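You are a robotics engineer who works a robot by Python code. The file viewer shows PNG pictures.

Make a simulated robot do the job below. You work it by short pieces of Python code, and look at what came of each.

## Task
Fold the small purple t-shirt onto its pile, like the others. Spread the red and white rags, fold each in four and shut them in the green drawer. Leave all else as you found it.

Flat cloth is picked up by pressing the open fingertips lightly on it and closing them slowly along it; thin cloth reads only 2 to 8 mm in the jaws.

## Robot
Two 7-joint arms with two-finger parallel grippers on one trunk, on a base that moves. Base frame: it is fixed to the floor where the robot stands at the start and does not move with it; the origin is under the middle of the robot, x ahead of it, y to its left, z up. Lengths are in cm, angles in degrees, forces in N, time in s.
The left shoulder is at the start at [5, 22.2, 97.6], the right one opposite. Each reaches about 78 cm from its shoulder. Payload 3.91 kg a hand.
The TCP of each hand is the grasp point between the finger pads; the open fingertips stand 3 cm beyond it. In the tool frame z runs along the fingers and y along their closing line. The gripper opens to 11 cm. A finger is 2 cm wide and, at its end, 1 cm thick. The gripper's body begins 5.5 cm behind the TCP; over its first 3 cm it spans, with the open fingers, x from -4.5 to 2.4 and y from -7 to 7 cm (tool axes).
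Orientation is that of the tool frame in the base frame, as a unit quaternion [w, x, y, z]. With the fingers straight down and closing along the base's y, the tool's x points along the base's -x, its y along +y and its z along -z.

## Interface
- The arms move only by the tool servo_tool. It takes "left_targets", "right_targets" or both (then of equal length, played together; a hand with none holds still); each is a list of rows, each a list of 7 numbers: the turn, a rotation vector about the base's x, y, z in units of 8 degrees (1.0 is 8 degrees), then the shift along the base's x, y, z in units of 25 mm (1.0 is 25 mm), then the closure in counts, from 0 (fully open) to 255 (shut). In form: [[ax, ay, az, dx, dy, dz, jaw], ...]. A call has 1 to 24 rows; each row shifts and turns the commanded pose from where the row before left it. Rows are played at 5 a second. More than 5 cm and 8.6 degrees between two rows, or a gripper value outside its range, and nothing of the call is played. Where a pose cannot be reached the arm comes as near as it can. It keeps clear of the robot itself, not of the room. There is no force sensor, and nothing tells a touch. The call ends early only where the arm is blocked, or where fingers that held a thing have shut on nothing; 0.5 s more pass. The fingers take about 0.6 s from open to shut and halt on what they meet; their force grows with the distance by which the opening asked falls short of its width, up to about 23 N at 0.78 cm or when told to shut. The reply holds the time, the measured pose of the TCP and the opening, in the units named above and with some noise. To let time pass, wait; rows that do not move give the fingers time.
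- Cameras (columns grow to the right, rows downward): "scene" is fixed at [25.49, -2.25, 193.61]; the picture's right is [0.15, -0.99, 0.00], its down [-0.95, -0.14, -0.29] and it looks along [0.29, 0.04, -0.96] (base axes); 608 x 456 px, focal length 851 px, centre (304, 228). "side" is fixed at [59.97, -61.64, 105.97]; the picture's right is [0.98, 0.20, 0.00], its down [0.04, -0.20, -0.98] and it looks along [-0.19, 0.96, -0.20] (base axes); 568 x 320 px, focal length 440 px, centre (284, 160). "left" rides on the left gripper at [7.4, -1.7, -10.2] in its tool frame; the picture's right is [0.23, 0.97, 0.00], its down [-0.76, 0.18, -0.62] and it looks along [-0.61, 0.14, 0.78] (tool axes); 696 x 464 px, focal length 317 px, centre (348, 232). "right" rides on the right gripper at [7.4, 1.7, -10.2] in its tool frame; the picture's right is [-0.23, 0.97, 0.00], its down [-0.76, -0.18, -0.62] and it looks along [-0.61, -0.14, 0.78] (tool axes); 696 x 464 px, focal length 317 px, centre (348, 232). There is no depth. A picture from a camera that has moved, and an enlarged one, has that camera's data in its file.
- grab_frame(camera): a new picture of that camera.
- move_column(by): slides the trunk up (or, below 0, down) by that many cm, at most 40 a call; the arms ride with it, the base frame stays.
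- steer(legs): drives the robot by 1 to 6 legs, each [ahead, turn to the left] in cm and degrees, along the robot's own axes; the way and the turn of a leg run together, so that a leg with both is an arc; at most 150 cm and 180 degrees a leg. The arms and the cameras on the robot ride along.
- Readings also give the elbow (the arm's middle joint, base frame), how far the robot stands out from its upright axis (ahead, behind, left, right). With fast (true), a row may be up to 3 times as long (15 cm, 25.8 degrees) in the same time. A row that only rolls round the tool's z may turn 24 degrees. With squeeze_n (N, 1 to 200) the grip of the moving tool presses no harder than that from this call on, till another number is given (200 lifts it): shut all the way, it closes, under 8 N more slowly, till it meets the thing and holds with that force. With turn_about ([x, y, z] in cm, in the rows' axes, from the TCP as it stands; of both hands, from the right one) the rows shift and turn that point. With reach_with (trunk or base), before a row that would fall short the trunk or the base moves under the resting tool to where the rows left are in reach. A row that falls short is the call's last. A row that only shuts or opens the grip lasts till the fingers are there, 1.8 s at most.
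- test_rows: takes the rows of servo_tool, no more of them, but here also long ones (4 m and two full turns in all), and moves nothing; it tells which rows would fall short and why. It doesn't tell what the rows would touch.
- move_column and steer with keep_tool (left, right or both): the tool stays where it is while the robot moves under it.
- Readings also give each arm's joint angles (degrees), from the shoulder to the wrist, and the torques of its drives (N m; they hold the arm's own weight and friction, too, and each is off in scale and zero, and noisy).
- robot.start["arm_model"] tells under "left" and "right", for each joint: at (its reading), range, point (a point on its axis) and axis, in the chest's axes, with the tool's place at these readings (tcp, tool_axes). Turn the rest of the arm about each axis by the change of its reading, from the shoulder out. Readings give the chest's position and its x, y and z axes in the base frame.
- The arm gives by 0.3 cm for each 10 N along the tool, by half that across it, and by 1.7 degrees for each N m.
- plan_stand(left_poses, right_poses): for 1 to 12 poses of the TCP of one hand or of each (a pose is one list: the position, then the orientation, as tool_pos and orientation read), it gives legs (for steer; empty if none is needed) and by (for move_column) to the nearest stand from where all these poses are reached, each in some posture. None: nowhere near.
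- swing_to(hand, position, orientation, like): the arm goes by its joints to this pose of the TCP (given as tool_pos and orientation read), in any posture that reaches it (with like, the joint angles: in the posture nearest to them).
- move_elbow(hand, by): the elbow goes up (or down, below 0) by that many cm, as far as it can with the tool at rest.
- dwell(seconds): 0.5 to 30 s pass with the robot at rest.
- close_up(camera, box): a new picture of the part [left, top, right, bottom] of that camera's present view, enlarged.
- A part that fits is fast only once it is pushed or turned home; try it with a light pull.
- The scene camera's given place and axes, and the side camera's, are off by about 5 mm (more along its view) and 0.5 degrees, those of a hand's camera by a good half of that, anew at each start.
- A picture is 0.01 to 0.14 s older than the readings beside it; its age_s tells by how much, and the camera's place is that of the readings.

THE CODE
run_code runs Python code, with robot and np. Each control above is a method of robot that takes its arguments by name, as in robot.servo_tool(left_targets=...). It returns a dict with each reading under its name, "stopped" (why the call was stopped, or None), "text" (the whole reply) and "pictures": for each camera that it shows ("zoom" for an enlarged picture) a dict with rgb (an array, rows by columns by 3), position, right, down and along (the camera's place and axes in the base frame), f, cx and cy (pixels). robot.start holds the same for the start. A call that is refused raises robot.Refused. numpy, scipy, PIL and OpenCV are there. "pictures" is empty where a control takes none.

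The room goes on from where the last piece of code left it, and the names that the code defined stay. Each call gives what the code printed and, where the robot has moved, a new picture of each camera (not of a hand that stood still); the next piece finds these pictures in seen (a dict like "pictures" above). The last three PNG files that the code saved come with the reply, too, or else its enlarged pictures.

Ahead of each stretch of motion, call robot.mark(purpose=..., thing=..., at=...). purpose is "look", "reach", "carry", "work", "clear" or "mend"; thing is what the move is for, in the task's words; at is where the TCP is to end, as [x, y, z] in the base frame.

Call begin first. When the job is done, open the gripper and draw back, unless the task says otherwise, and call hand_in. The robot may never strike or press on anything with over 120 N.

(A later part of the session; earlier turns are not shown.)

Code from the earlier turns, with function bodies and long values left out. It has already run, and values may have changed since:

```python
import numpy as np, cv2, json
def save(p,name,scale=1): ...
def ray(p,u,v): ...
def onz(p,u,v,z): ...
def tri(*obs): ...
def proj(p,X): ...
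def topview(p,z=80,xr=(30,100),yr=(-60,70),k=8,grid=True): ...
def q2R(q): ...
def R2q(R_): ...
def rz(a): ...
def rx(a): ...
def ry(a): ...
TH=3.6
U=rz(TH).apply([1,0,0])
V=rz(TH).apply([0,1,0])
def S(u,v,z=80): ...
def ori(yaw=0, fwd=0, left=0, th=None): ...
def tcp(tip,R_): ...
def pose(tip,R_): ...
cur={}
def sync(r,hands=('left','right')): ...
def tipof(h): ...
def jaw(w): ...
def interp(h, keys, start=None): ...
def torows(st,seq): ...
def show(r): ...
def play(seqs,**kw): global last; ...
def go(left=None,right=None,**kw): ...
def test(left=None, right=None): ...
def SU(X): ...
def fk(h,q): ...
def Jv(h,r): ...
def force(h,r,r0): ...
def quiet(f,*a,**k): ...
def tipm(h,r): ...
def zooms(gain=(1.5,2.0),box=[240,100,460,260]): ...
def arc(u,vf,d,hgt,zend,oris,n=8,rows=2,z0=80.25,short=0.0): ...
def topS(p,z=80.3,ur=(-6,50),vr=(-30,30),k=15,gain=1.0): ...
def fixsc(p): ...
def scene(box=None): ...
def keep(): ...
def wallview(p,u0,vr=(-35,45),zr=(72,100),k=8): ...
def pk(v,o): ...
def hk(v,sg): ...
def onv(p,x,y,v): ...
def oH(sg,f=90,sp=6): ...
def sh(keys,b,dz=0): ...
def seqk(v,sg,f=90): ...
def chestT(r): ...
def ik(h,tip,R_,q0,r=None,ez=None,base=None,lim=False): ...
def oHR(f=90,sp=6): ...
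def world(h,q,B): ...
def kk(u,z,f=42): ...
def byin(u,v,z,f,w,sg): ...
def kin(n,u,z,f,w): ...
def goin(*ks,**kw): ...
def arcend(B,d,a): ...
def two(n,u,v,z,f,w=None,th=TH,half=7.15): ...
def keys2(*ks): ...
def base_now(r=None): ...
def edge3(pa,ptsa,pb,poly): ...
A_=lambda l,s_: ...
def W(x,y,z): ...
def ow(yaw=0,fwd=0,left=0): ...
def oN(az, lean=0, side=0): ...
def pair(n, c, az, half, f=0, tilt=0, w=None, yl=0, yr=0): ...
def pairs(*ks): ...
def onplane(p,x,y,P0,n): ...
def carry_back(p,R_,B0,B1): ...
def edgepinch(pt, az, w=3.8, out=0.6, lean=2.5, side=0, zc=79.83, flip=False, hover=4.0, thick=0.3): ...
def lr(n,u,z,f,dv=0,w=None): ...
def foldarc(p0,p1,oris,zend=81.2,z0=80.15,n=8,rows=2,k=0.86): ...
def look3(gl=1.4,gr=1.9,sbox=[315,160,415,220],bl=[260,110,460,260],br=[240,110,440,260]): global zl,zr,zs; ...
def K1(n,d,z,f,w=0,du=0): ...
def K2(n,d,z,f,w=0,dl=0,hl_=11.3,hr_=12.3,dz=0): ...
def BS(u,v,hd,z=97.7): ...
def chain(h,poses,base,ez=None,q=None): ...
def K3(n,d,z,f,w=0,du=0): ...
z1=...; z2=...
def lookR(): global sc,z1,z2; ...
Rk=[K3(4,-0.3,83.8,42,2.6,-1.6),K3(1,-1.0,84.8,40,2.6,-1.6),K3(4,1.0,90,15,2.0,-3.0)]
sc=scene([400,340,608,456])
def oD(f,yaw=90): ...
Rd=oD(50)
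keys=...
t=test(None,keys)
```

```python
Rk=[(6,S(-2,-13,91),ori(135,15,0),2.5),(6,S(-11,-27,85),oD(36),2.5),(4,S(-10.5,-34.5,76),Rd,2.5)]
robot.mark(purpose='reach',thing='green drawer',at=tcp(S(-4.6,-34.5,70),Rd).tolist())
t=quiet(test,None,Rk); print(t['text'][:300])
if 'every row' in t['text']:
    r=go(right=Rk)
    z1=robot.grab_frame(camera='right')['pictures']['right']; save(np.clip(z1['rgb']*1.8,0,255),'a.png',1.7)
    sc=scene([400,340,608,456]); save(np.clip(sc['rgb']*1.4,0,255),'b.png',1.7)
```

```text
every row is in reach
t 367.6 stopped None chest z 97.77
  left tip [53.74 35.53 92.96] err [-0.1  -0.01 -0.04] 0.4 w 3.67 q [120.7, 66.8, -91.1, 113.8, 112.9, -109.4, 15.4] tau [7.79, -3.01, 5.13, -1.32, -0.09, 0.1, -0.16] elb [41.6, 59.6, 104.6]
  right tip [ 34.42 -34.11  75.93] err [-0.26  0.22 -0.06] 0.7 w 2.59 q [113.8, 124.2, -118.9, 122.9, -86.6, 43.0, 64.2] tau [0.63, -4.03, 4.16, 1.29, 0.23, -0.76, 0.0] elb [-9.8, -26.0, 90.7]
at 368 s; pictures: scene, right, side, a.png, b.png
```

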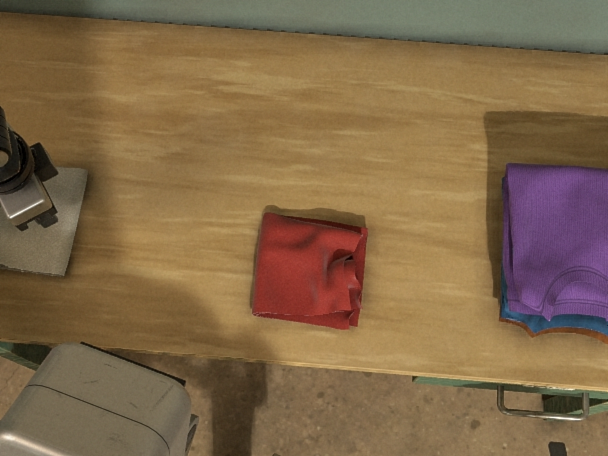

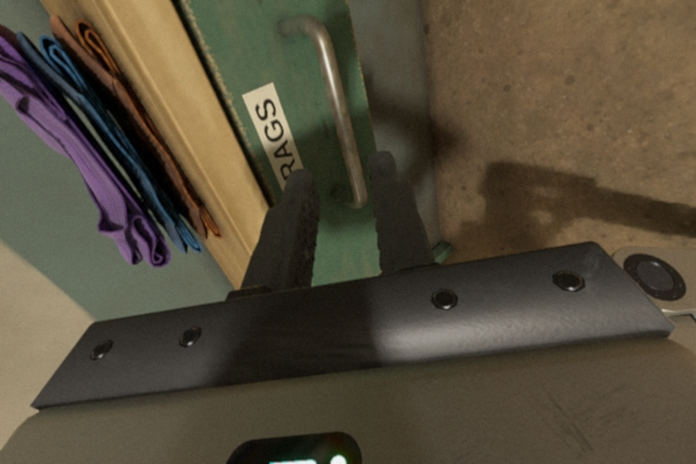

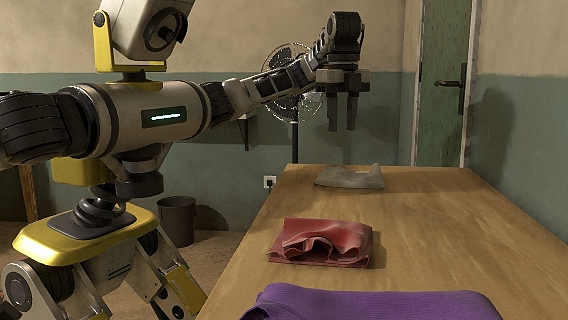

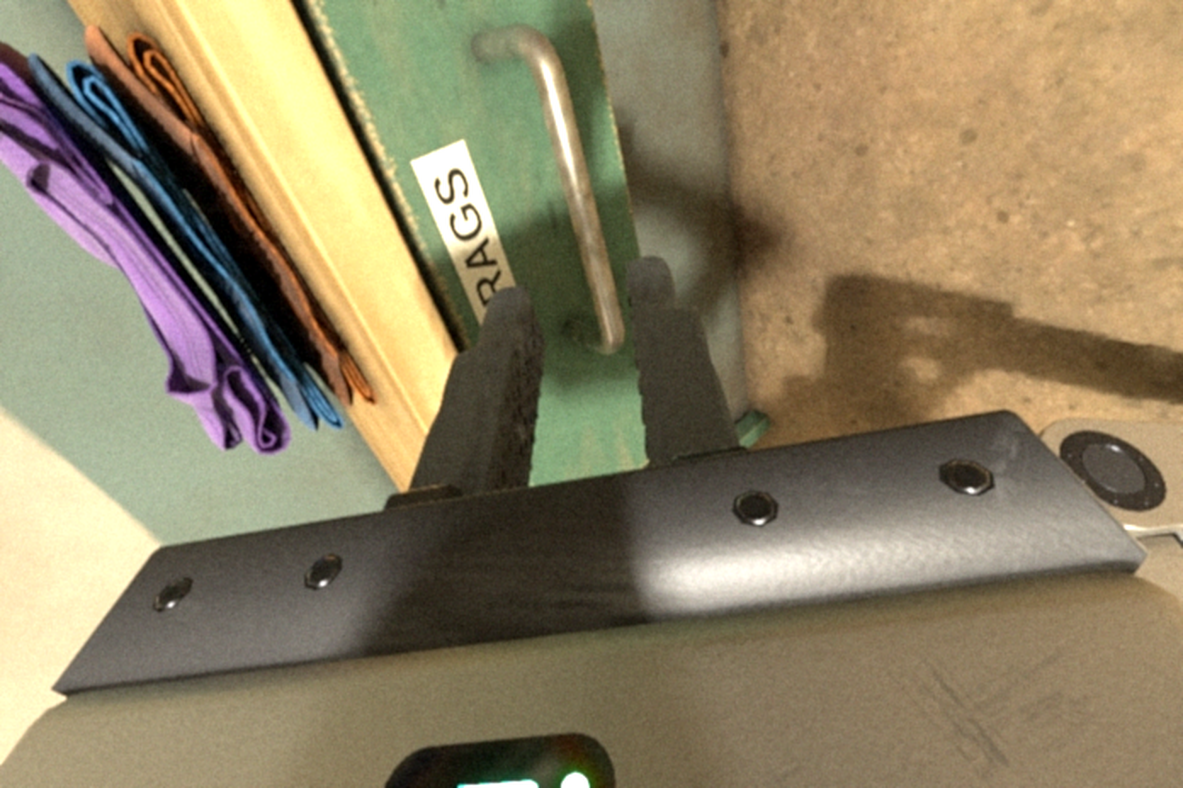

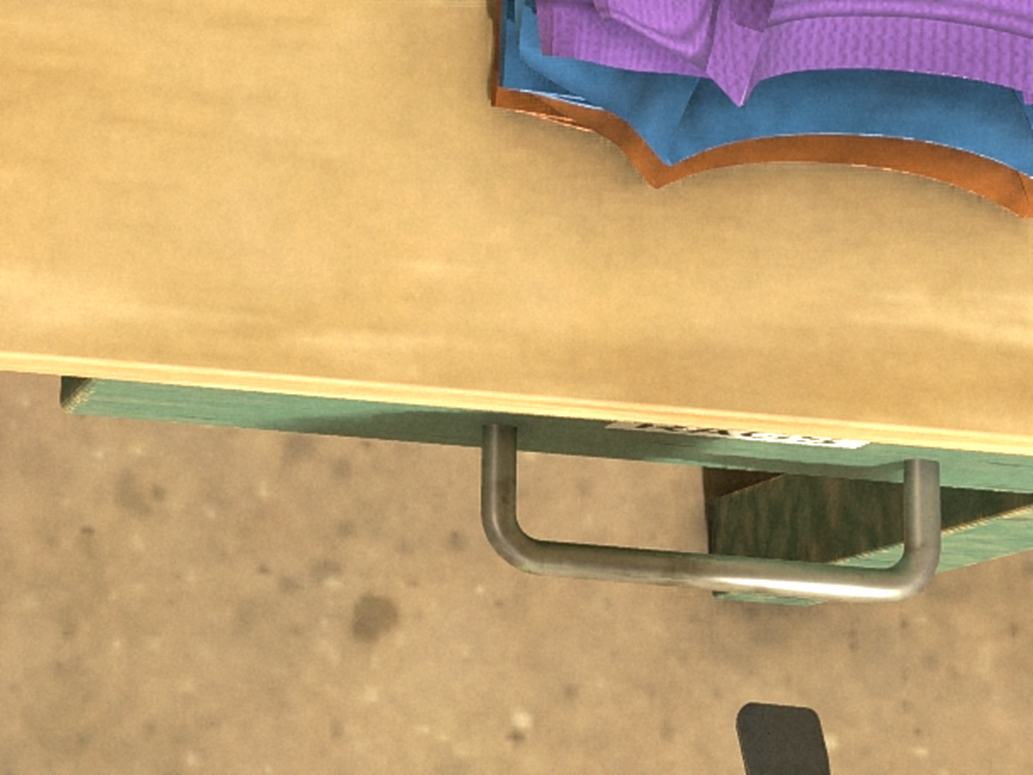

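```python
def T_(*a):
    o=tri(*a); return o
for nm,a,b in [('footR',(487,46),(921,463)),('footL',(578,330),(499,428)),('bendR',(540,45),(915,577)),('bendL',(610,343),(508,548))]:
    o=T_((z1,a[0]/1.7,a[1]/1.7),(sc,b[0]/1.7,b[1]/1.7)); print(nm,o, SU(o[0]) if isinstance(o,tuple) else SU(o))
# bar axis: intersect the two view planes
def vp(p,a,b):
    r1=ray(p,a[0]/1.7,a[1]/1.7); r2=ray(p,b[0]/1.7,b[1]/1.7)
    r1=r1[1] if isinstance(r1,tuple) else r1; r2=r2[1] if isinstance(r2,tuple) else r2
    n=np.cross(r1,r2); n/=np.linalg.norm(n); return n,n@np.array(p['position'])
n1,d1=vp(z1,(553,90),(606,310)); n2,d2=vp(sc,(560,558),(860,585))
dirn=np.cross(n1,n2); dirn/=np.linalg.norm(dirn); print('dir',dirn@U,dirn@V,dirn[2])
P=np.linalg.solve(np.array([n1,n2,V]),[d1,d2,V@S(0,-34.5,0)]); print('bar',SU(P))
print('tip check',SU(tipm('right',r)), proj(sc,tipm('right',r)+Rd.apply([0,-2.0,0])))
```

```text
footR (array([ 43.64, -39.36,  71.46]), [0.25, 0.25]) [ -1.88 -40.12  71.46]
footL (array([ 42.86, -27.21,  71.23]), [0.04, 0.04]) [ -1.9  -27.95  71.23]
bendR (array([ 40.43, -39.34,  71.41]), [0.22, 0.22]) [ -5.09 -39.9   71.41]
bendL (array([ 39.65, -27.8 ,  71.59]), [0.26, 0.26]) [ -5.14 -28.33  71.59]
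dir -0.005193626395616562 -0.9999823290375585 -0.002892724923534251
bar [ -5.52 -34.5   71.78]
tip check [-10.76 -34.3   75.93] [462.4595559 415.8384526]
at 368 s; pictures: none, as the robot has not moved
```

```python
G=S(-4.0,-34.3,70.55)
robot.mark(purpose='reach',thing='green drawer',at=tcp(G,Rd).tolist())
r=go(right=[(5,G,Rd,2.5),(3,G,Rd,0)]); r0=r
print('w',r['right_grip_width'])
if 0.5<r['right_grip_width']<1.6 and r['stopped'] is None:
    robot.mark(purpose='work',thing='green drawer',at=tcp(G-U*27,Rd).tolist())
    r=go(right=[(3,G-U*1.5,Rd,0),(8,G-U*14,Rd,0)]); print(force('right',r,r0))
z1=robot.grab_frame(camera='right')['pictures']['right']; save(np.clip(z1['rgb']*1.8,0,255),'a.png',1.5)
sc=scene([380,330,608,456]); save(np.clip(sc['rgb']*1.4,0,255),'b.png',1.5)
```

```text
t 370.3 stopped None chest z 97.8
  left tip [53.73 35.55 92.96] err [-0.11  0.01 -0.04] 0.4 w 3.67 q [120.6, 66.9, -91.1, 113.8, 112.9, -109.3, 15.4] tau [7.93, -3.41, 5.16, -1.53, -0.1, 0.07, -0.18] elb [41.6, 59.7, 104.7]
  right tip [ 40.91 -33.53  70.63] err [-0.26  0.19  0.07] 0.7 w 0.98 q [104.6, 103.9, -128.6, 115.2, -94.6, 19.9, 77.6] tau [2.16, -1.88, 3.42, 0.2, 0.25, -0.37, 0.16] elb [-2.7, -31.9, 95.2]
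w 0.98
t 373.0 stopped None chest z 97.79
  left tip [53.78 35.53 92.95] err [-0.06 -0.01 -0.05] 0.4 w 3.67 q [120.7, 66.8, -91.1, 113.8, 112.9, -109.4, 15.4] tau [7.94, -2.52, 5.04, -1.13, -0.25, 0.12, -0.17] elb [41.6, 59.6, 104.7]
  right tip [ 27.24 -34.39  70.63] err [0.04 0.19 0.07] 0.5 w 0.98 q [102.7, 133.9, -121.5, 119.8, -69.7, 35.6, 36.4] tau [-2.27, 0.31, 2.56, 0.43, 0.08, 0.56, 0.11] elb [-13.9, -21.7, 92.5]
[10.57760452 -3.01022961 -2.43427687]
at 373 s; pictures: scene, right, side, a.png, b.png
```

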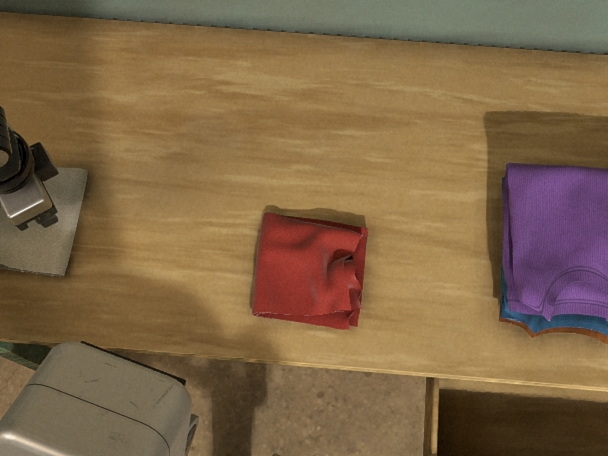

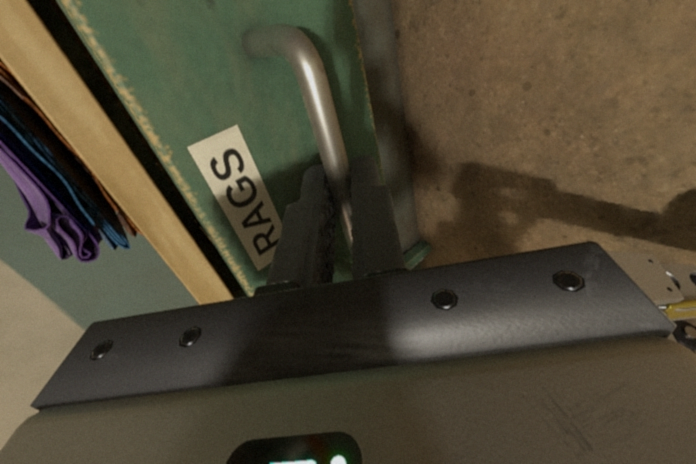

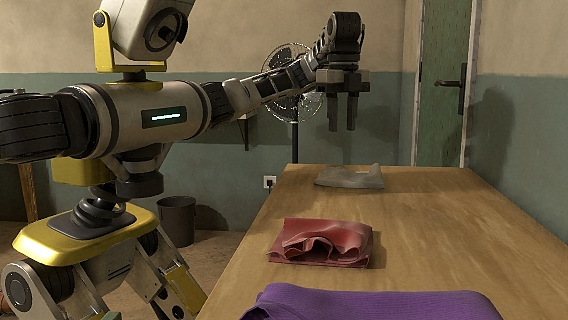

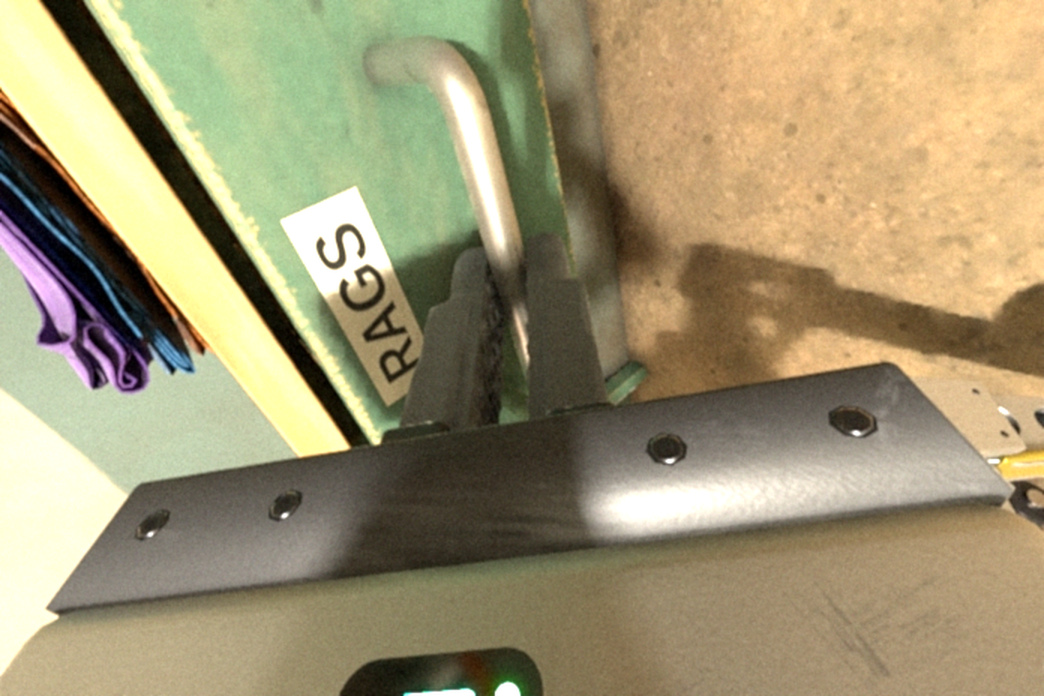

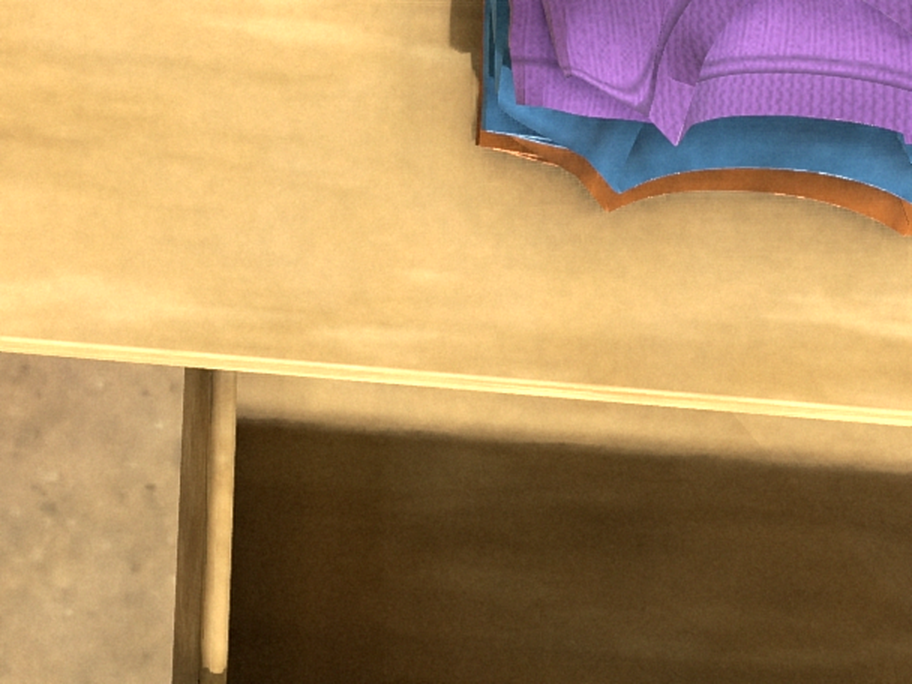

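```python
for n,dd in [(5,21),(3,24.5),(3,27.5)]:
    r=go(right=[(n,G-U*dd,Rd,0)]); e=(np.array(r['right_tool_pos'])-cur['right']['p'])@U
    print(dd,'err',round(e,2),force('right',r,r0).round(0))
    if r['stopped'] or e>0.45 or r['right_grip_width']<0.7: break
z1=robot.grab_frame(camera='right')['pictures']['right']; save(np.clip(z1['rgb']*1.8,0,255),'a.png',1.5)
sc=scene([380,330,608,456]); save(np.clip(sc['rgb']*1.4,0,255),'b.png',1.5)
```

```text
t 374.5 stopped None chest z 97.63
  left tip [53.76 35.54 92.96] err [-0.08  0.   -0.04] 0.4 w 3.67 q [120.8, 66.7, -91.0, 113.6, 113.1, -109.6, 15.4] tau [8.39, -3.51, 5.2, -1.83, -0.16, 0.07, -0.17] elb [41.6, 59.6, 104.6]
  right tip [ 20.19 -34.85  70.63] err [-0.02  0.17  0.07] 0.5 w 0.98 q [90.8, 141.3, -117.0, 117.2, -48.8, 38.0, 12.8] tau [-4.54, 1.34, 2.44, -0.6, -0.21, 0.53, 0.18] elb [-16.4, -18.2, 96.4]
21 err -0.01 [15. -4. -4.]
t 375.4 stopped None chest z 97.77
  left tip [53.77 35.52 92.96] err [-0.07 -0.02 -0.04] 0.4 w 3.67 q [120.7, 66.8, -91.1, 113.7, 112.9, -109.4, 15.4] tau [7.4, -2.29, 5.28, -1.51, -0.25, 0.16, -0.2] elb [41.6, 59.6, 104.7]
  right tip [ 16.79 -35.07  70.64] err [0.06 0.17 0.07] 0.6 w 0.98 q [88.4, 144.8, -116.9, 114.4, -42.4, 41.9, 3.9] tau [-4.87, 2.45, 2.28, -0.44, -0.22, 0.64, 0.14] elb [-17.2, -16.6, 97.5]
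24.5 err 0.07 [17. -5. -6.]
t 376.4 stopped None chest z 97.68
  left tip [53.79 35.55 92.93] err [-0.05  0.01 -0.07] 0.4 w 3.67 q [120.8, 66.8, -91.1, 113.7, 113.0, -109.5, 15.4] tau [7.86, -3.66, 5.14, -1.51, -0.07, 0.01, -0.18] elb [41.6, 59.6, 104.6]
  right tip [ 13.94 -35.27  70.65] err [0.21 0.17 0.08] 0.8 w 0.98 q [84.0, 146.4, -117.0, 111.9, -34.6, 43.9, -5.1] tau [-5.89, 3.76, 2.18, -2.03, -0.88, 0.28, 0.11] elb [-17.4, -15.8, 99.3]
27.5 err 0.22 [20. -4. -6.]
at 376 s; pictures: scene, right, side, a.png, b.png
```

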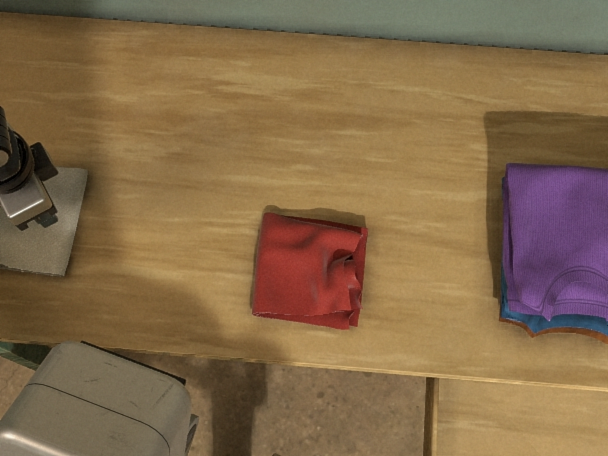

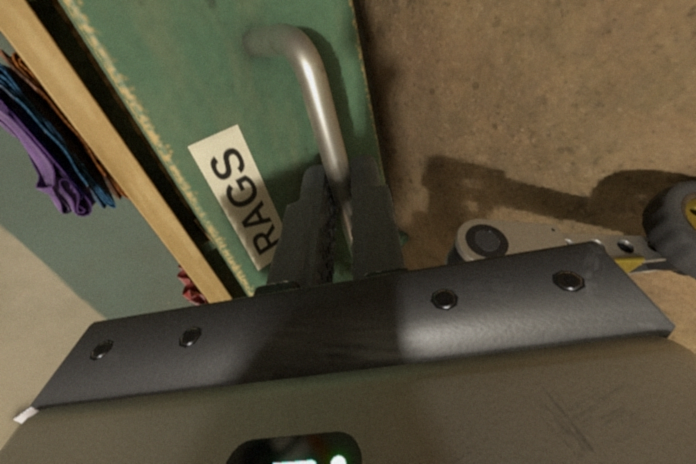

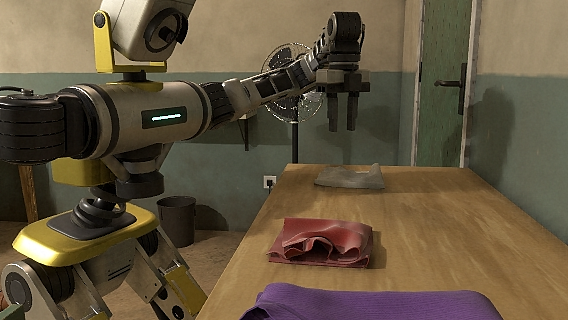

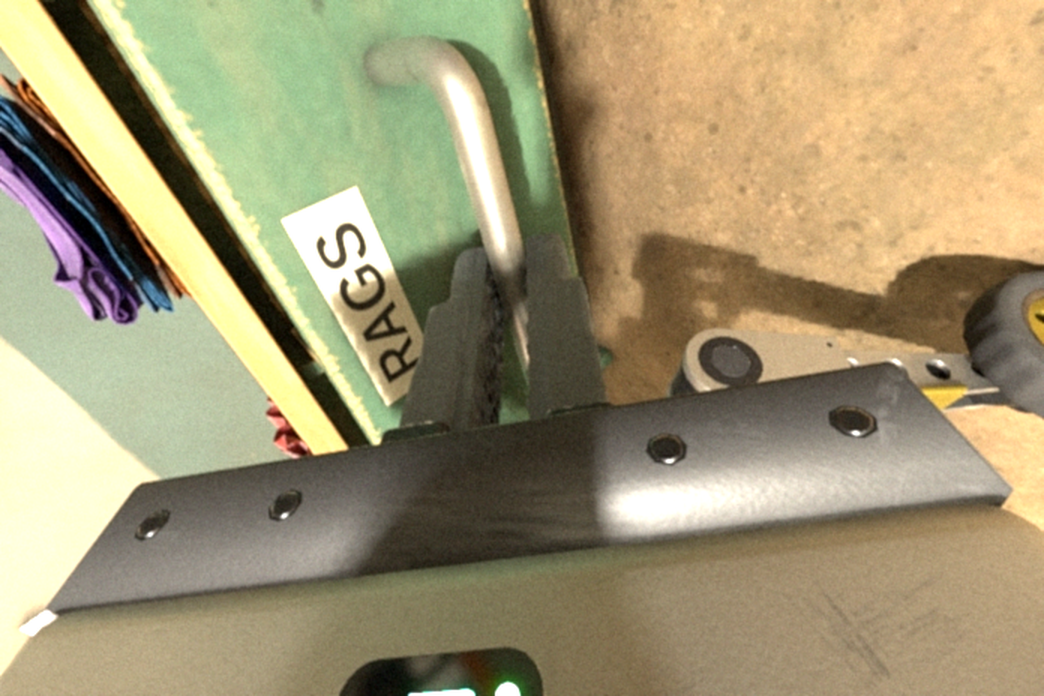

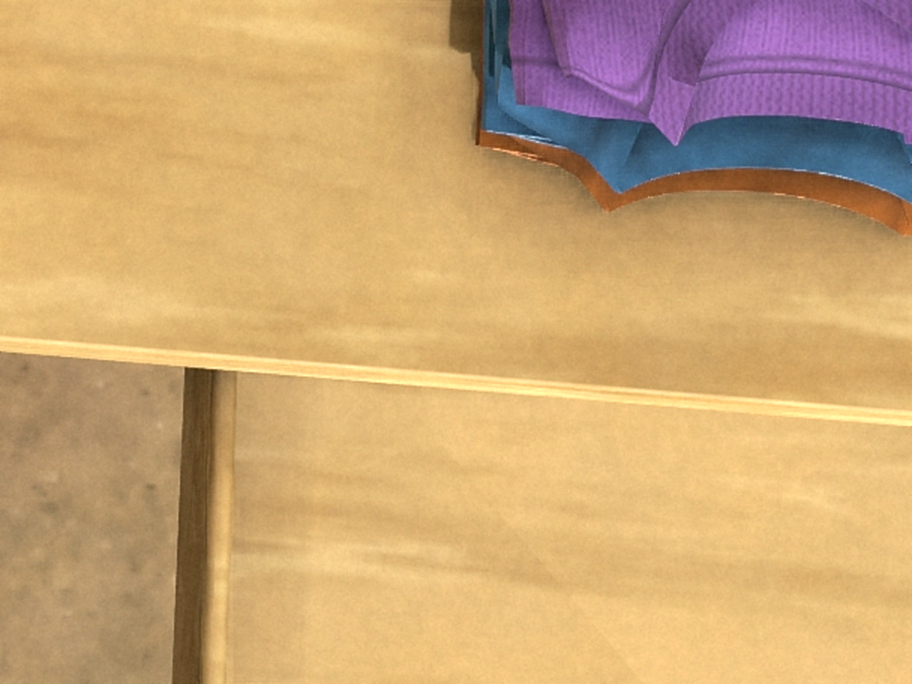

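```python
Gh=G-U*27.3; ax=Rd.apply([0,0,1])
robot.mark(purpose='reach',thing='red rag',at=tcp(S(10.8,6.4,80.3),ori(180,0,0)).tolist())
Rk=[(2,Gh,Rd,2.6),(3,Gh-ax*4.5,Rd,2.6),(4,S(-33,-34,85),ori(100,28,0),3.2),(4,S(-21,-31,91),ori(118,6,0),4.0)]
t=quiet(test,None,Rk); print(t['text'][:400])
if 'every row' in t['text']:
    r=go(right=Rk)
    z1=robot.grab_frame(camera='right')['pictures']['right']; save(np.clip(z1['rgb']*1.4,0,255),'a.png',1.7)
    sc=scene([380,330,608,456]); save(np.clip(sc['rgb']*1.4,0,255),'b.png',1.5)
```

```text
right hand would fall short: row 3, 4 (row 3: joint 1, 2 at its end (1 is at the shoulder); short by 3.2 cm and 6.0 degrees; another posture of the arm reaches the last pose; with reach_with the robot looks for a place from which the rows are in reach)
at 376 s; pictures: scene, side
```

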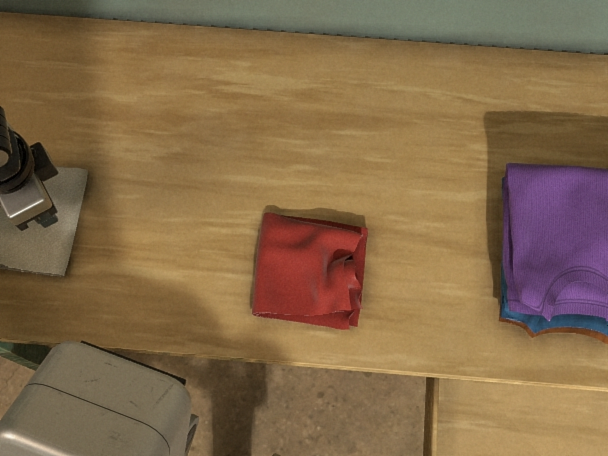

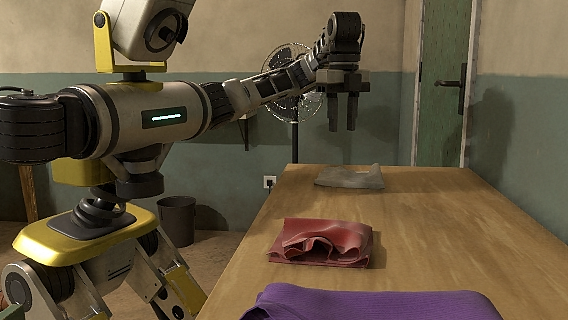

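```python
def rowtest(h,keys):
    seq=interp(h,keys); out=[]
    a={h+'_targets':torows(cur[h],seq[:24])}
    return robot.test_rows(**a)['text']
for nm,Rk in dict(
 a=[(2,Gh,Rd,2.6),(3,Gh-ax*3.6,oD(44),2.6),(4,S(-33.5,-35,79),oD(22),3.2),(3,S(-29,-35,84),ori(98,10,0),3.6),(4,S(-20,-32,90),ori(115,3,0),4.0)],
 b=[(2,Gh,Rd,2.6),(3,Gh-ax*3.6,oD(44),2.6),(4,S(-33.5,-38,79),oD(22),3.2),(3,S(-29,-38,83),ori(98,10,0),3.6),(4,S(-20,-34,88),ori(115,3,0),4.0)],
 c=[(2,Gh,Rd,2.6),(3,Gh-ax*4.5,Rd,2.6),(4,S(-33,-34,85),ori(100,28,0),3.2),(4,S(-21,-31,91),ori(118,6,0),4.0)]).items():
    print(nm,rowtest('right',Rk)[:400]); chain('right',[(str(i),k[1],k[2]) for i,k in enumerate(Rk)],base_now())
```

```text
a right hand would fall short: row 9, 10, 11, 12, 13, 14, 15 (row 9: joint 2 at its end (1 is at the shoulder); short by 2.0 cm and 6.0 degrees; another posture of the arm reaches the last pose; with reach_with the robot looks for a place from which the rows are in reach)
   right 0 [  84.  146. -117.  111.  -34.   44.   -5.] 0.0 [-61. -13.  99.]
   right 1 [  72.  147. -110.  113.  -31.   45.   -5.] 0.0 [-61. -13. 104.]
   right 2 [ 60. 147. -85. 121. -53.  54.  32.] 0.0 [-58. -14. 110.]
   right 3 [ 45. 142. -62. 122. -55.  63.  43.] 0.0 [-54. -17. 114.]
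   right 4 [ 25. 138. -29. 118. -48.  73.  44.] 0.0 [-47. -21. 118.]
b every row is in reach
   right 0 [  84.  146. -117.  111.  -34.   44.   -5.] 0.0 [-61. -13.  99.]
   right 1 [  72.  147. -110.  113.  -31.   45.   -5.] 0.0 [-61. -13. 104.]
   right 2 [ 44. 144. -83. 114. -37.  47.  18.] 0.0 [-54. -16. 114.]
   right 3 [ 27. 144. -62. 115. -40.  52.  28.] 0.0 [-48. -18. 119.]
   right 4 [ 14. 147. -35. 116. -38.  60.  31.] 0.0 [-42. -19. 122.]
c right hand would fall short: row 9, 10, 11, 12, 13 (row 9: joint 1, 2 at its end (1 is at the shoulder); short by 2.9 cm and 6.0 degrees; another posture of the arm reaches the last pose; with reach_with the robot looks for a place from which the rows are in reach)
   right 0 [  84.  146. -117.  111.  -34.   44.   -5.] 0.0 [-61. -13.  99.]
   right 1 [  71.  147. -114.  110.  -18.   48.  -18.] 0.0 [-61. -13. 105.]
   right 2 [ 92. 147. -76. 121. -64.  83.  35.] 0.0 [-61. -13.  98.]
   right 3 [ 88. 105. -55. 121. -71. 111.  62.] 0.0 [-49. -29.  99.]
at 376 s; pictures: scene, side
```

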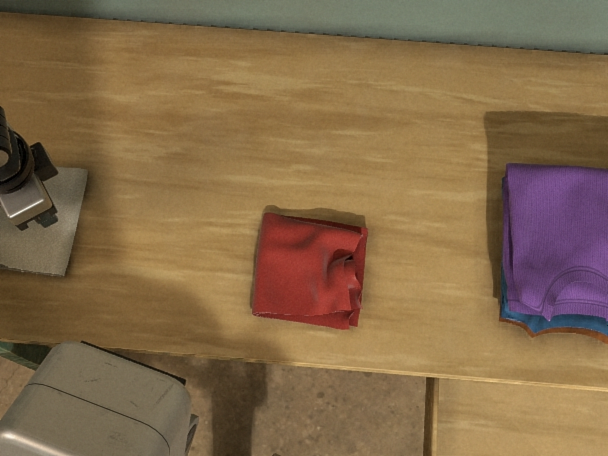

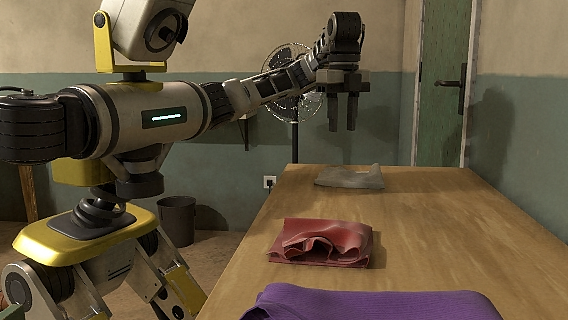

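```python
Rk=[(2,Gh,Rd,2.6),(3,Gh-ax*3.6,oD(44),2.6),(4,S(-33.5,-39,79),oD(22),3.2),(3,S(-28,-39.5,83.5),ori(98,10,0),3.6),(4,S(-17,-35,89),ori(115,3,0),4.0)]
tx=rowtest('right',Rk); print(tx[:300])
robot.mark(purpose='clear',thing='green drawer',at=tcp(*Rk[-1][1:3]).tolist())
if 'every row' in tx:
    r=go(right=Rk)
    z1=robot.grab_frame(camera='right')['pictures']['right']; save(np.clip(z1['rgb']*1.4,0,255),'a.png',1.7)
    sc=scene([380,330,608,456]); save(np.clip(sc['rgb']*1.4,0,255),'b.png',1.5)
```

```text
every row is in reach
t 380.9 stopped None chest z 97.68
  left tip [53.73 35.53 92.97] err [-0.11 -0.01 -0.03] 0.4 w 3.67 q [120.8, 66.8, -91.1, 113.7, 113.0, -109.5, 15.4] tau [7.6, -2.87, 4.94, -1.78, -0.17, 0.08, -0.18] elb [41.6, 59.6, 104.6]
  right tip [ 27.86 -35.12  88.95] err [-0.37  0.11 -0.05] 0.6 w 4.08 q [16.8, 134.0, -25.1, 111.2, -50.2, 71.4, 44.3] tau [3.59, 6.88, 3.12, -4.26, -0.01, -0.07, -0.02] elb [0.3, -25.2, 117.4]
at 381 s; pictures: scene, right, side, a.png, b.png
```

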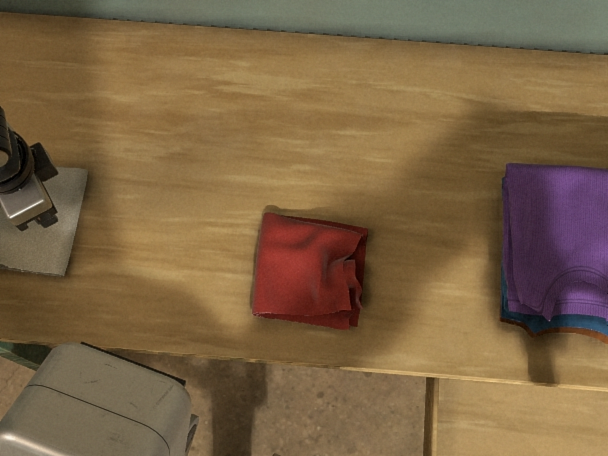

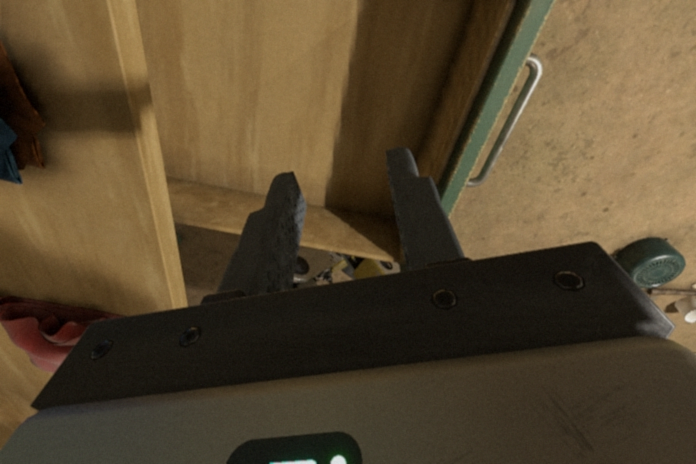

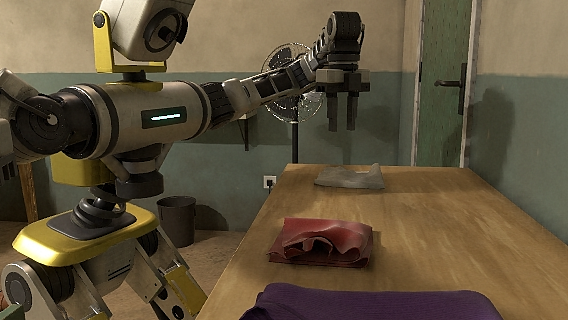

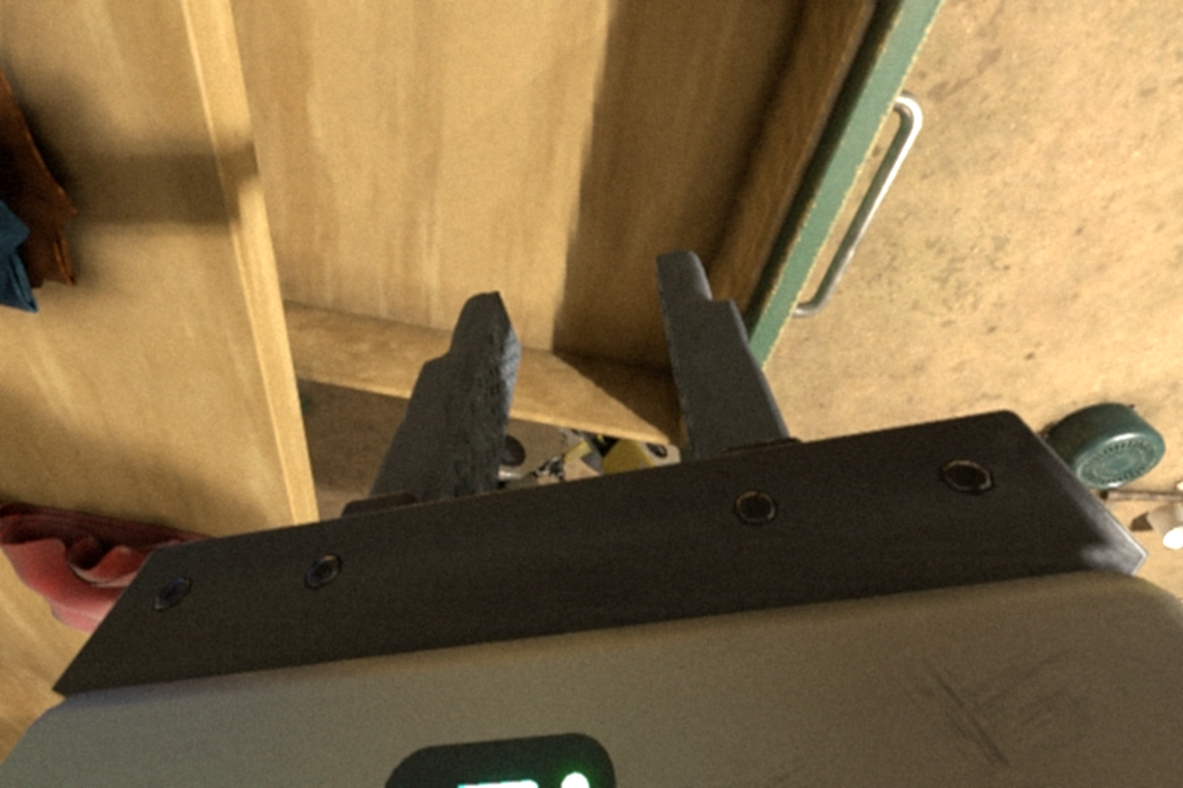

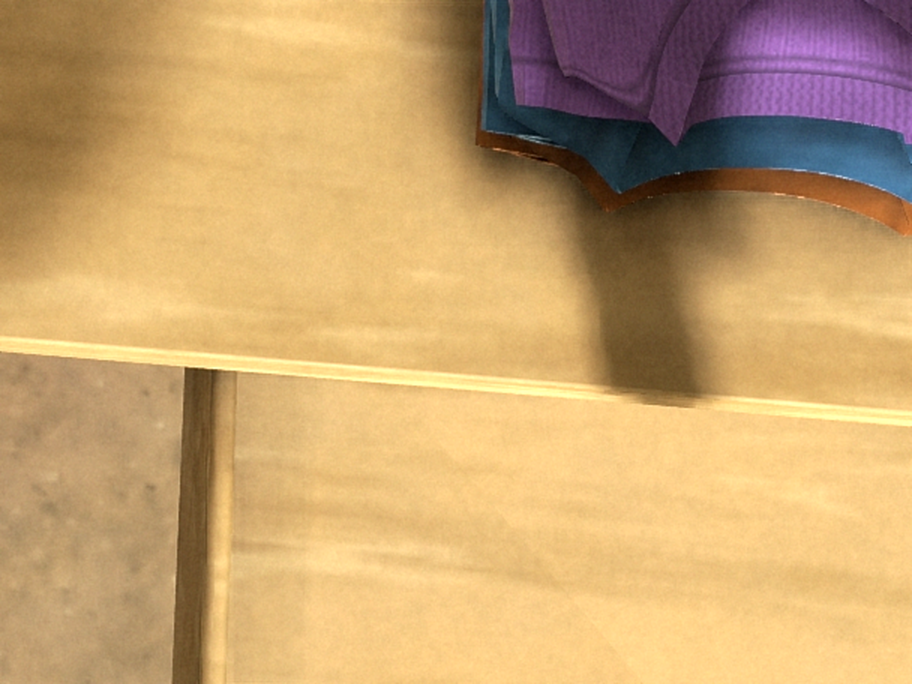

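```python
def vp2(p,a,b,k):
    r1=ray(p,a[0]/k,a[1]/k); r2=ray(p,b[0]/k,b[1]/k)
    r1=r1[1] if isinstance(r1,tuple) else r1; r2=r2[1] if isinstance(r2,tuple) else r2
    n=np.cross(r1,r2); n/=np.linalg.norm(n); return n,n@np.array(p['position'])
def atu(pl1,pl2,u): return SU(np.linalg.solve(np.array([pl1[0],pl2[0],U]),[pl1[1],pl2[1],U@S(u,0,0)]))
top=atu(vp2(z1,(300,378),(670,444),1.7),vp2(sc,(209,375),(200,680),1.5),-10); print('wall top outer',top)
inn=SU(onz(sc,231/1.5,520/1.5,top[2])); print('wall top inner',inn)
fl=atu(vp2(z1,(287,302),(660,368),1.7),(V,V@S(0,inn[1],0)),-10); print('floor',fl)
print('front inner bottom',SU(onz(z1,770/1.7,100/1.7,fl[2])),'front top inner',SU(onz(z1,835/1.7,100/1.7,top[2])),'green top',SU(onz(z1,855/1.7,100/1.7,76.6)),SU(onz(z1,890/1.7,100/1.7,76.6)))
scr=scene([220,180,420,340]); save(topS(scr,81.0,(0,24),(-12,14),34,1.4),'a.png')
hr,dr,cr=edgepinch(S(10.8,7.7,80),TH-91.5,w=4.0,out=0.7,lean=5.0,hover=4.0,zc=80.15)
Rk=[(5,S(-3,-17,90),ori(150,0,0),4.0),(6,)+hr]
print(rowtest('right',Rk)[:400])
lay=[(1,dr[1][1],hr[1],4),(1,S(10.8,6,98),ori(180,0,0),0),(1,S(-16,-15,97),ori(180,0,10),0),(1,S(-16,-20,83),ori(180,0,25),0),(1,S(-16,-31,70),ori(180,0,35),0),(1,S(-16,-36,72),ori(180,0,35),0)]
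t=test(None,Rk+lay)
```

```text
wall top outer [-10.   -17.84  74.44]
wall top inner [ -6.98 -18.71  74.44]
floor [-10.   -18.71  66.86]
front inner bottom [-26.11 -38.63  66.86] front top inner [-26.92 -39.98  74.44] green top [-26.92 -40.32  76.6 ] [-28.31 -40.62  76.6 ]
every row is in reach
every row is in reach
at 381 s; pictures: scene, side, a.png
```

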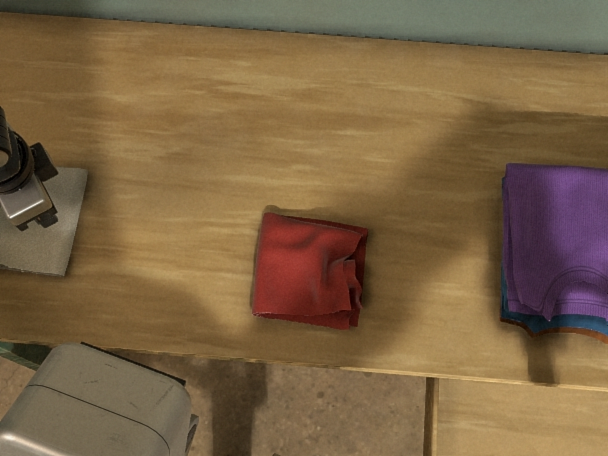

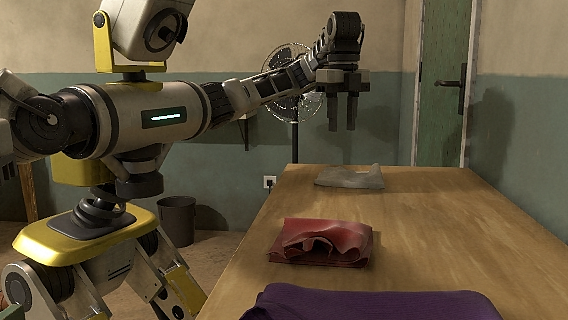

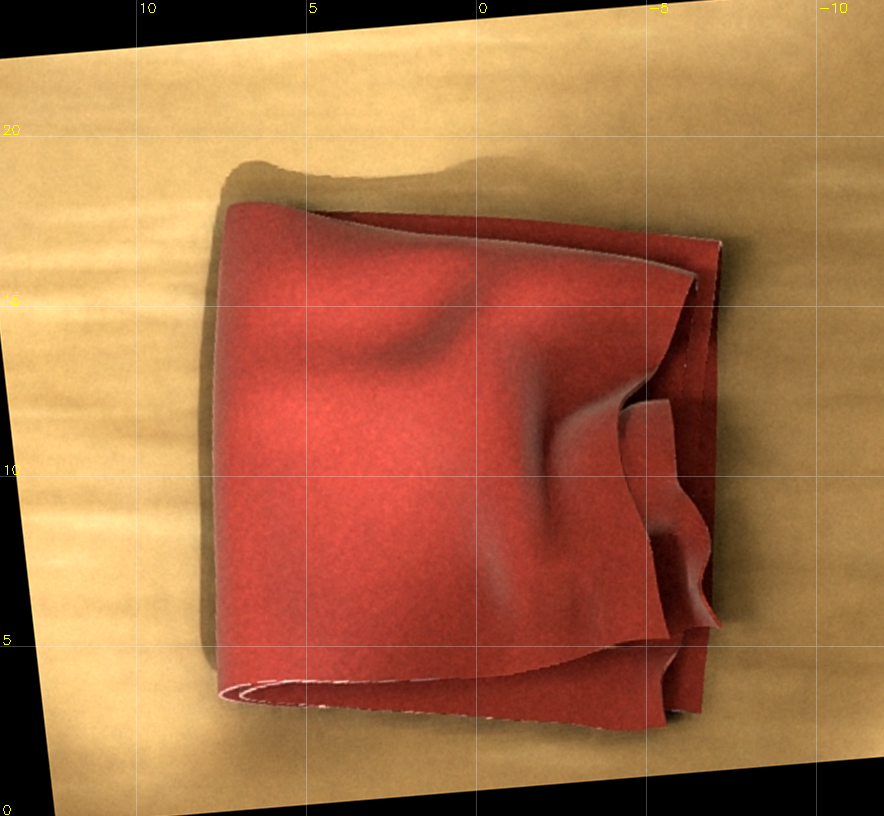

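```python
hr,dr,cr=edgepinch(S(10.8,7.6,80),TH-91,w=4.0,out=0.8,lean=5.0,hover=4.5,zc=80.15)
Rk=[(5,S(-3,-16,90),ori(150,0,0),4.0),(7,)+hr,(3,dr[0][1]+W(0,0,0.5),hr[1],4.0)]+dr[1:]
tx=rowtest('right',Rk); print(tx[:300])
robot.mark(purpose='reach',thing='red rag',at=tcp(dr[1][1],hr[1]).tolist())
if 'every row' in tx:
    r=go(right=Rk); lookR()
```

```text
right hand would fall short: row 8, 9, 10, 11, 12, 13, 14, 15, 16, 17, 18 (row 8: joint 1, 2 at its end (1 is at the shoulder); short by 1.8 cm and 2.0 degrees; another posture of the arm reaches the last pose; with reach_with the robot looks for a place from which the rows are in reach)
at 381 s; pictures: scene, side
```

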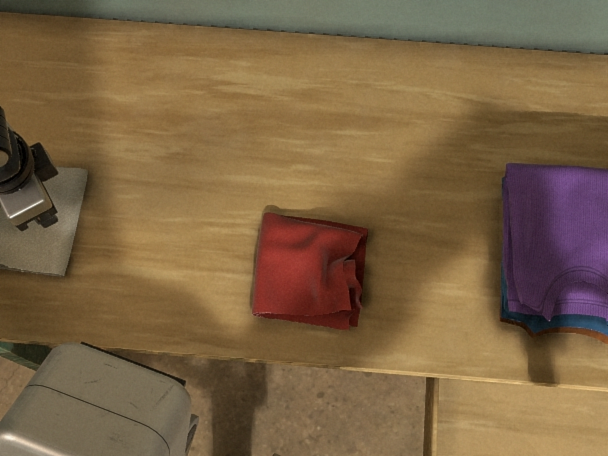

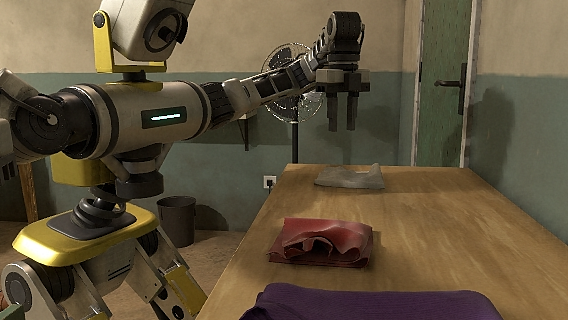

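```python
robot.mark(purpose='reach',thing='red rag',at=tcp(dr[1][1],hr[1]).tolist())
r=robot.move_elbow(hand='right',by=-19); last=r; show(r)
tx=rowtest('right',Rk); print(tx[:300])
if 'every row' in tx:
    r=go(right=Rk); lookR()
```

```text
t 383.1 stopped None chest z 97.72
  left tip [53.73 35.53 92.95] err [-0.11 -0.01 -0.05] 0.4 w 3.67 q [120.7, 66.8, -91.1, 113.7, 113.0, -109.4, 15.4] tau [8.17, -3.67, 5.34, -2.0, -0.06, 0.06, -0.17] elb [41.6, 59.6, 104.6]
  right tip [ 27.87 -35.13  88.97] err [-0.36  0.11 -0.03] 0.7 w 4.08 q [82.0, 96.8, -56.2, 111.3, -79.6, 110.5, 62.1] tau [3.48, 0.73, 4.07, -1.55, -0.07, -0.03, 0.03] elb [0.4, -33.3, 99.1]
every row is in reach
Traceback (most recent call last):
  File "code155", line 5, in <module>
    r=go(right=Rk); lookR()
  File "code8", line 47, in go
    return play({h:interp(h,k) for h,k in (('left',left),('right',right)) if k},**kw)
  File "code8", line 38, in play
    assert np.linalg.norm(rw[:,:3],axis=1).max()*8<=8.6*lim and np.linalg.norm(rw[:,3:6],axis=1).max()*2.5<=5*lim,(h,np.linalg.norm(rw[:,:3],axis=1).max()*8,np.linalg.norm(rw[:,3:6],axis=1).max()*2.5)
           ^^^^^^^^^^^^^^^^^^^^^^^^^^^^^^^^^^^^^^^^^^^^^^^^^^^^^^^^^^^^^^^^^^^^^^^^^^^^^^^^^^^^^^^^^^^^^^^^^^^^^^
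AssertionError: ('right', np.float64(7.024865447847916), np.float64(5.10223705816787))
at 383 s; pictures: scene, side
```

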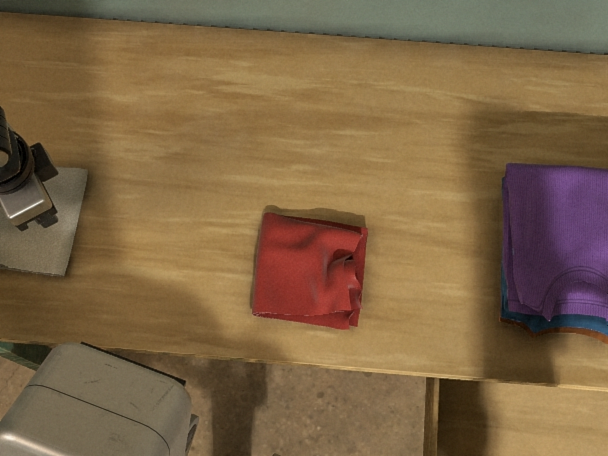

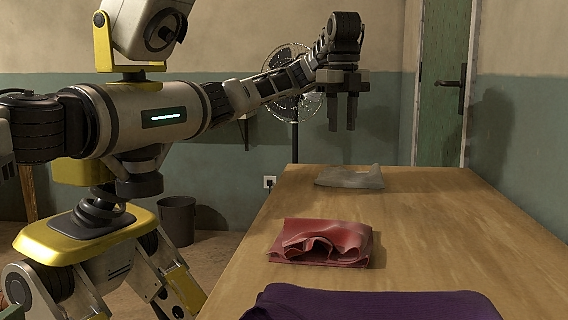

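```python
Rk=[(6,S(-3,-16,89.5),ori(150,0,0),4.0),(7,)+hr,(3,dr[0][1]+W(0,0,0.5),hr[1],4.0)]+dr[1:]
tx=rowtest('right',Rk); print(tx[:300])
if 'every row' in tx:
    r=go(right=Rk); lookR()
```

```text
every row is in reach
Traceback (most recent call last):
  File "code156", line 4, in <module>
    r=go(right=Rk); lookR()
  File "code8", line 47, in go
    return play({h:interp(h,k) for h,k in (('left',left),('right',right)) if k},**kw)
  File "code8", line 38, in play
    assert np.linalg.norm(rw[:,:3],axis=1).max()*8<=8.6*lim and np.linalg.norm(rw[:,3:6],axis=1).max()*2.5<=5*lim,(h,np.linalg.norm(rw[:,:3],axis=1).max()*8,np.linalg.norm(rw[:,3:6],axis=1).max()*2.5)
           ^^^^^^^^^^^^^^^^^^^^^^^^^^^^^^^^^^^^^^^^^^^^^^^^^^^^^^^^^^^^^^^^^^^^^^^^^^^^^^^^^^^^^^^^^^^^^^^^^^^^^^
AssertionError: ('right', np.float64(5.8540545398732595), np.float64(5.060821716092466))
at 383 s; pictures: scene, side
```

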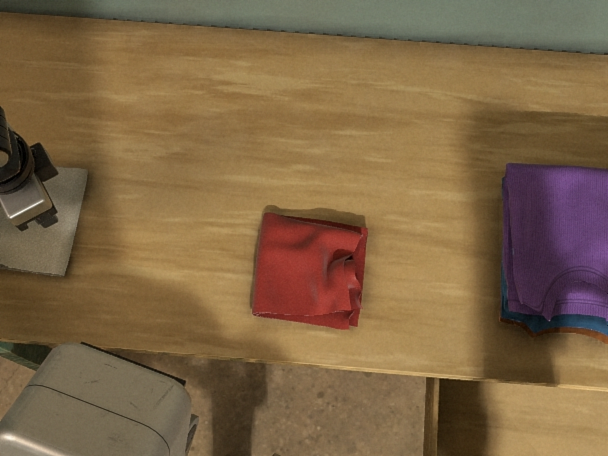

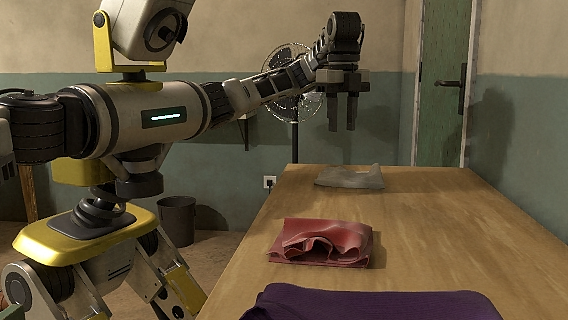

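```python
Rk=[(6,S(-3,-16,89.5),ori(150,0,0),4.0),(9,hr[0]+W(0,0,0.5),hr[1],4.0),(3,dr[0][1]+W(0,0,0.5),hr[1],4.0)]+dr[1:]
tx=rowtest('right',Rk); print(tx[:300])
if 'every row' in tx:
    r=go(right=Rk); lookR()
```

```text
every row is in reach
t 387.3 stopped None chest z 97.81
  left tip [53.71 35.53 92.99] err [-0.13 -0.01 -0.01] 0.4 w 3.67 q [120.5, 66.9, -91.0, 113.8, 112.9, -109.4, 15.4] tau [7.55, -2.93, 5.18, -1.48, -0.18, 0.21, -0.16] elb [41.6, 59.6, 104.7]
  right tip [53.03  7.96 80.28] err [-0.36  0.1   0.13] 0.8 w 4.06 q [96.9, 7.0, -90.0, 87.3, -86.3, 95.3, 61.6] tau [8.47, -0.11, 3.48, -1.43, -0.18, -0.19, -0.04] elb [38.3, -15.1, 101.4]
at 390 s; pictures: scene, right, side, a.png, b.png, c.png
```

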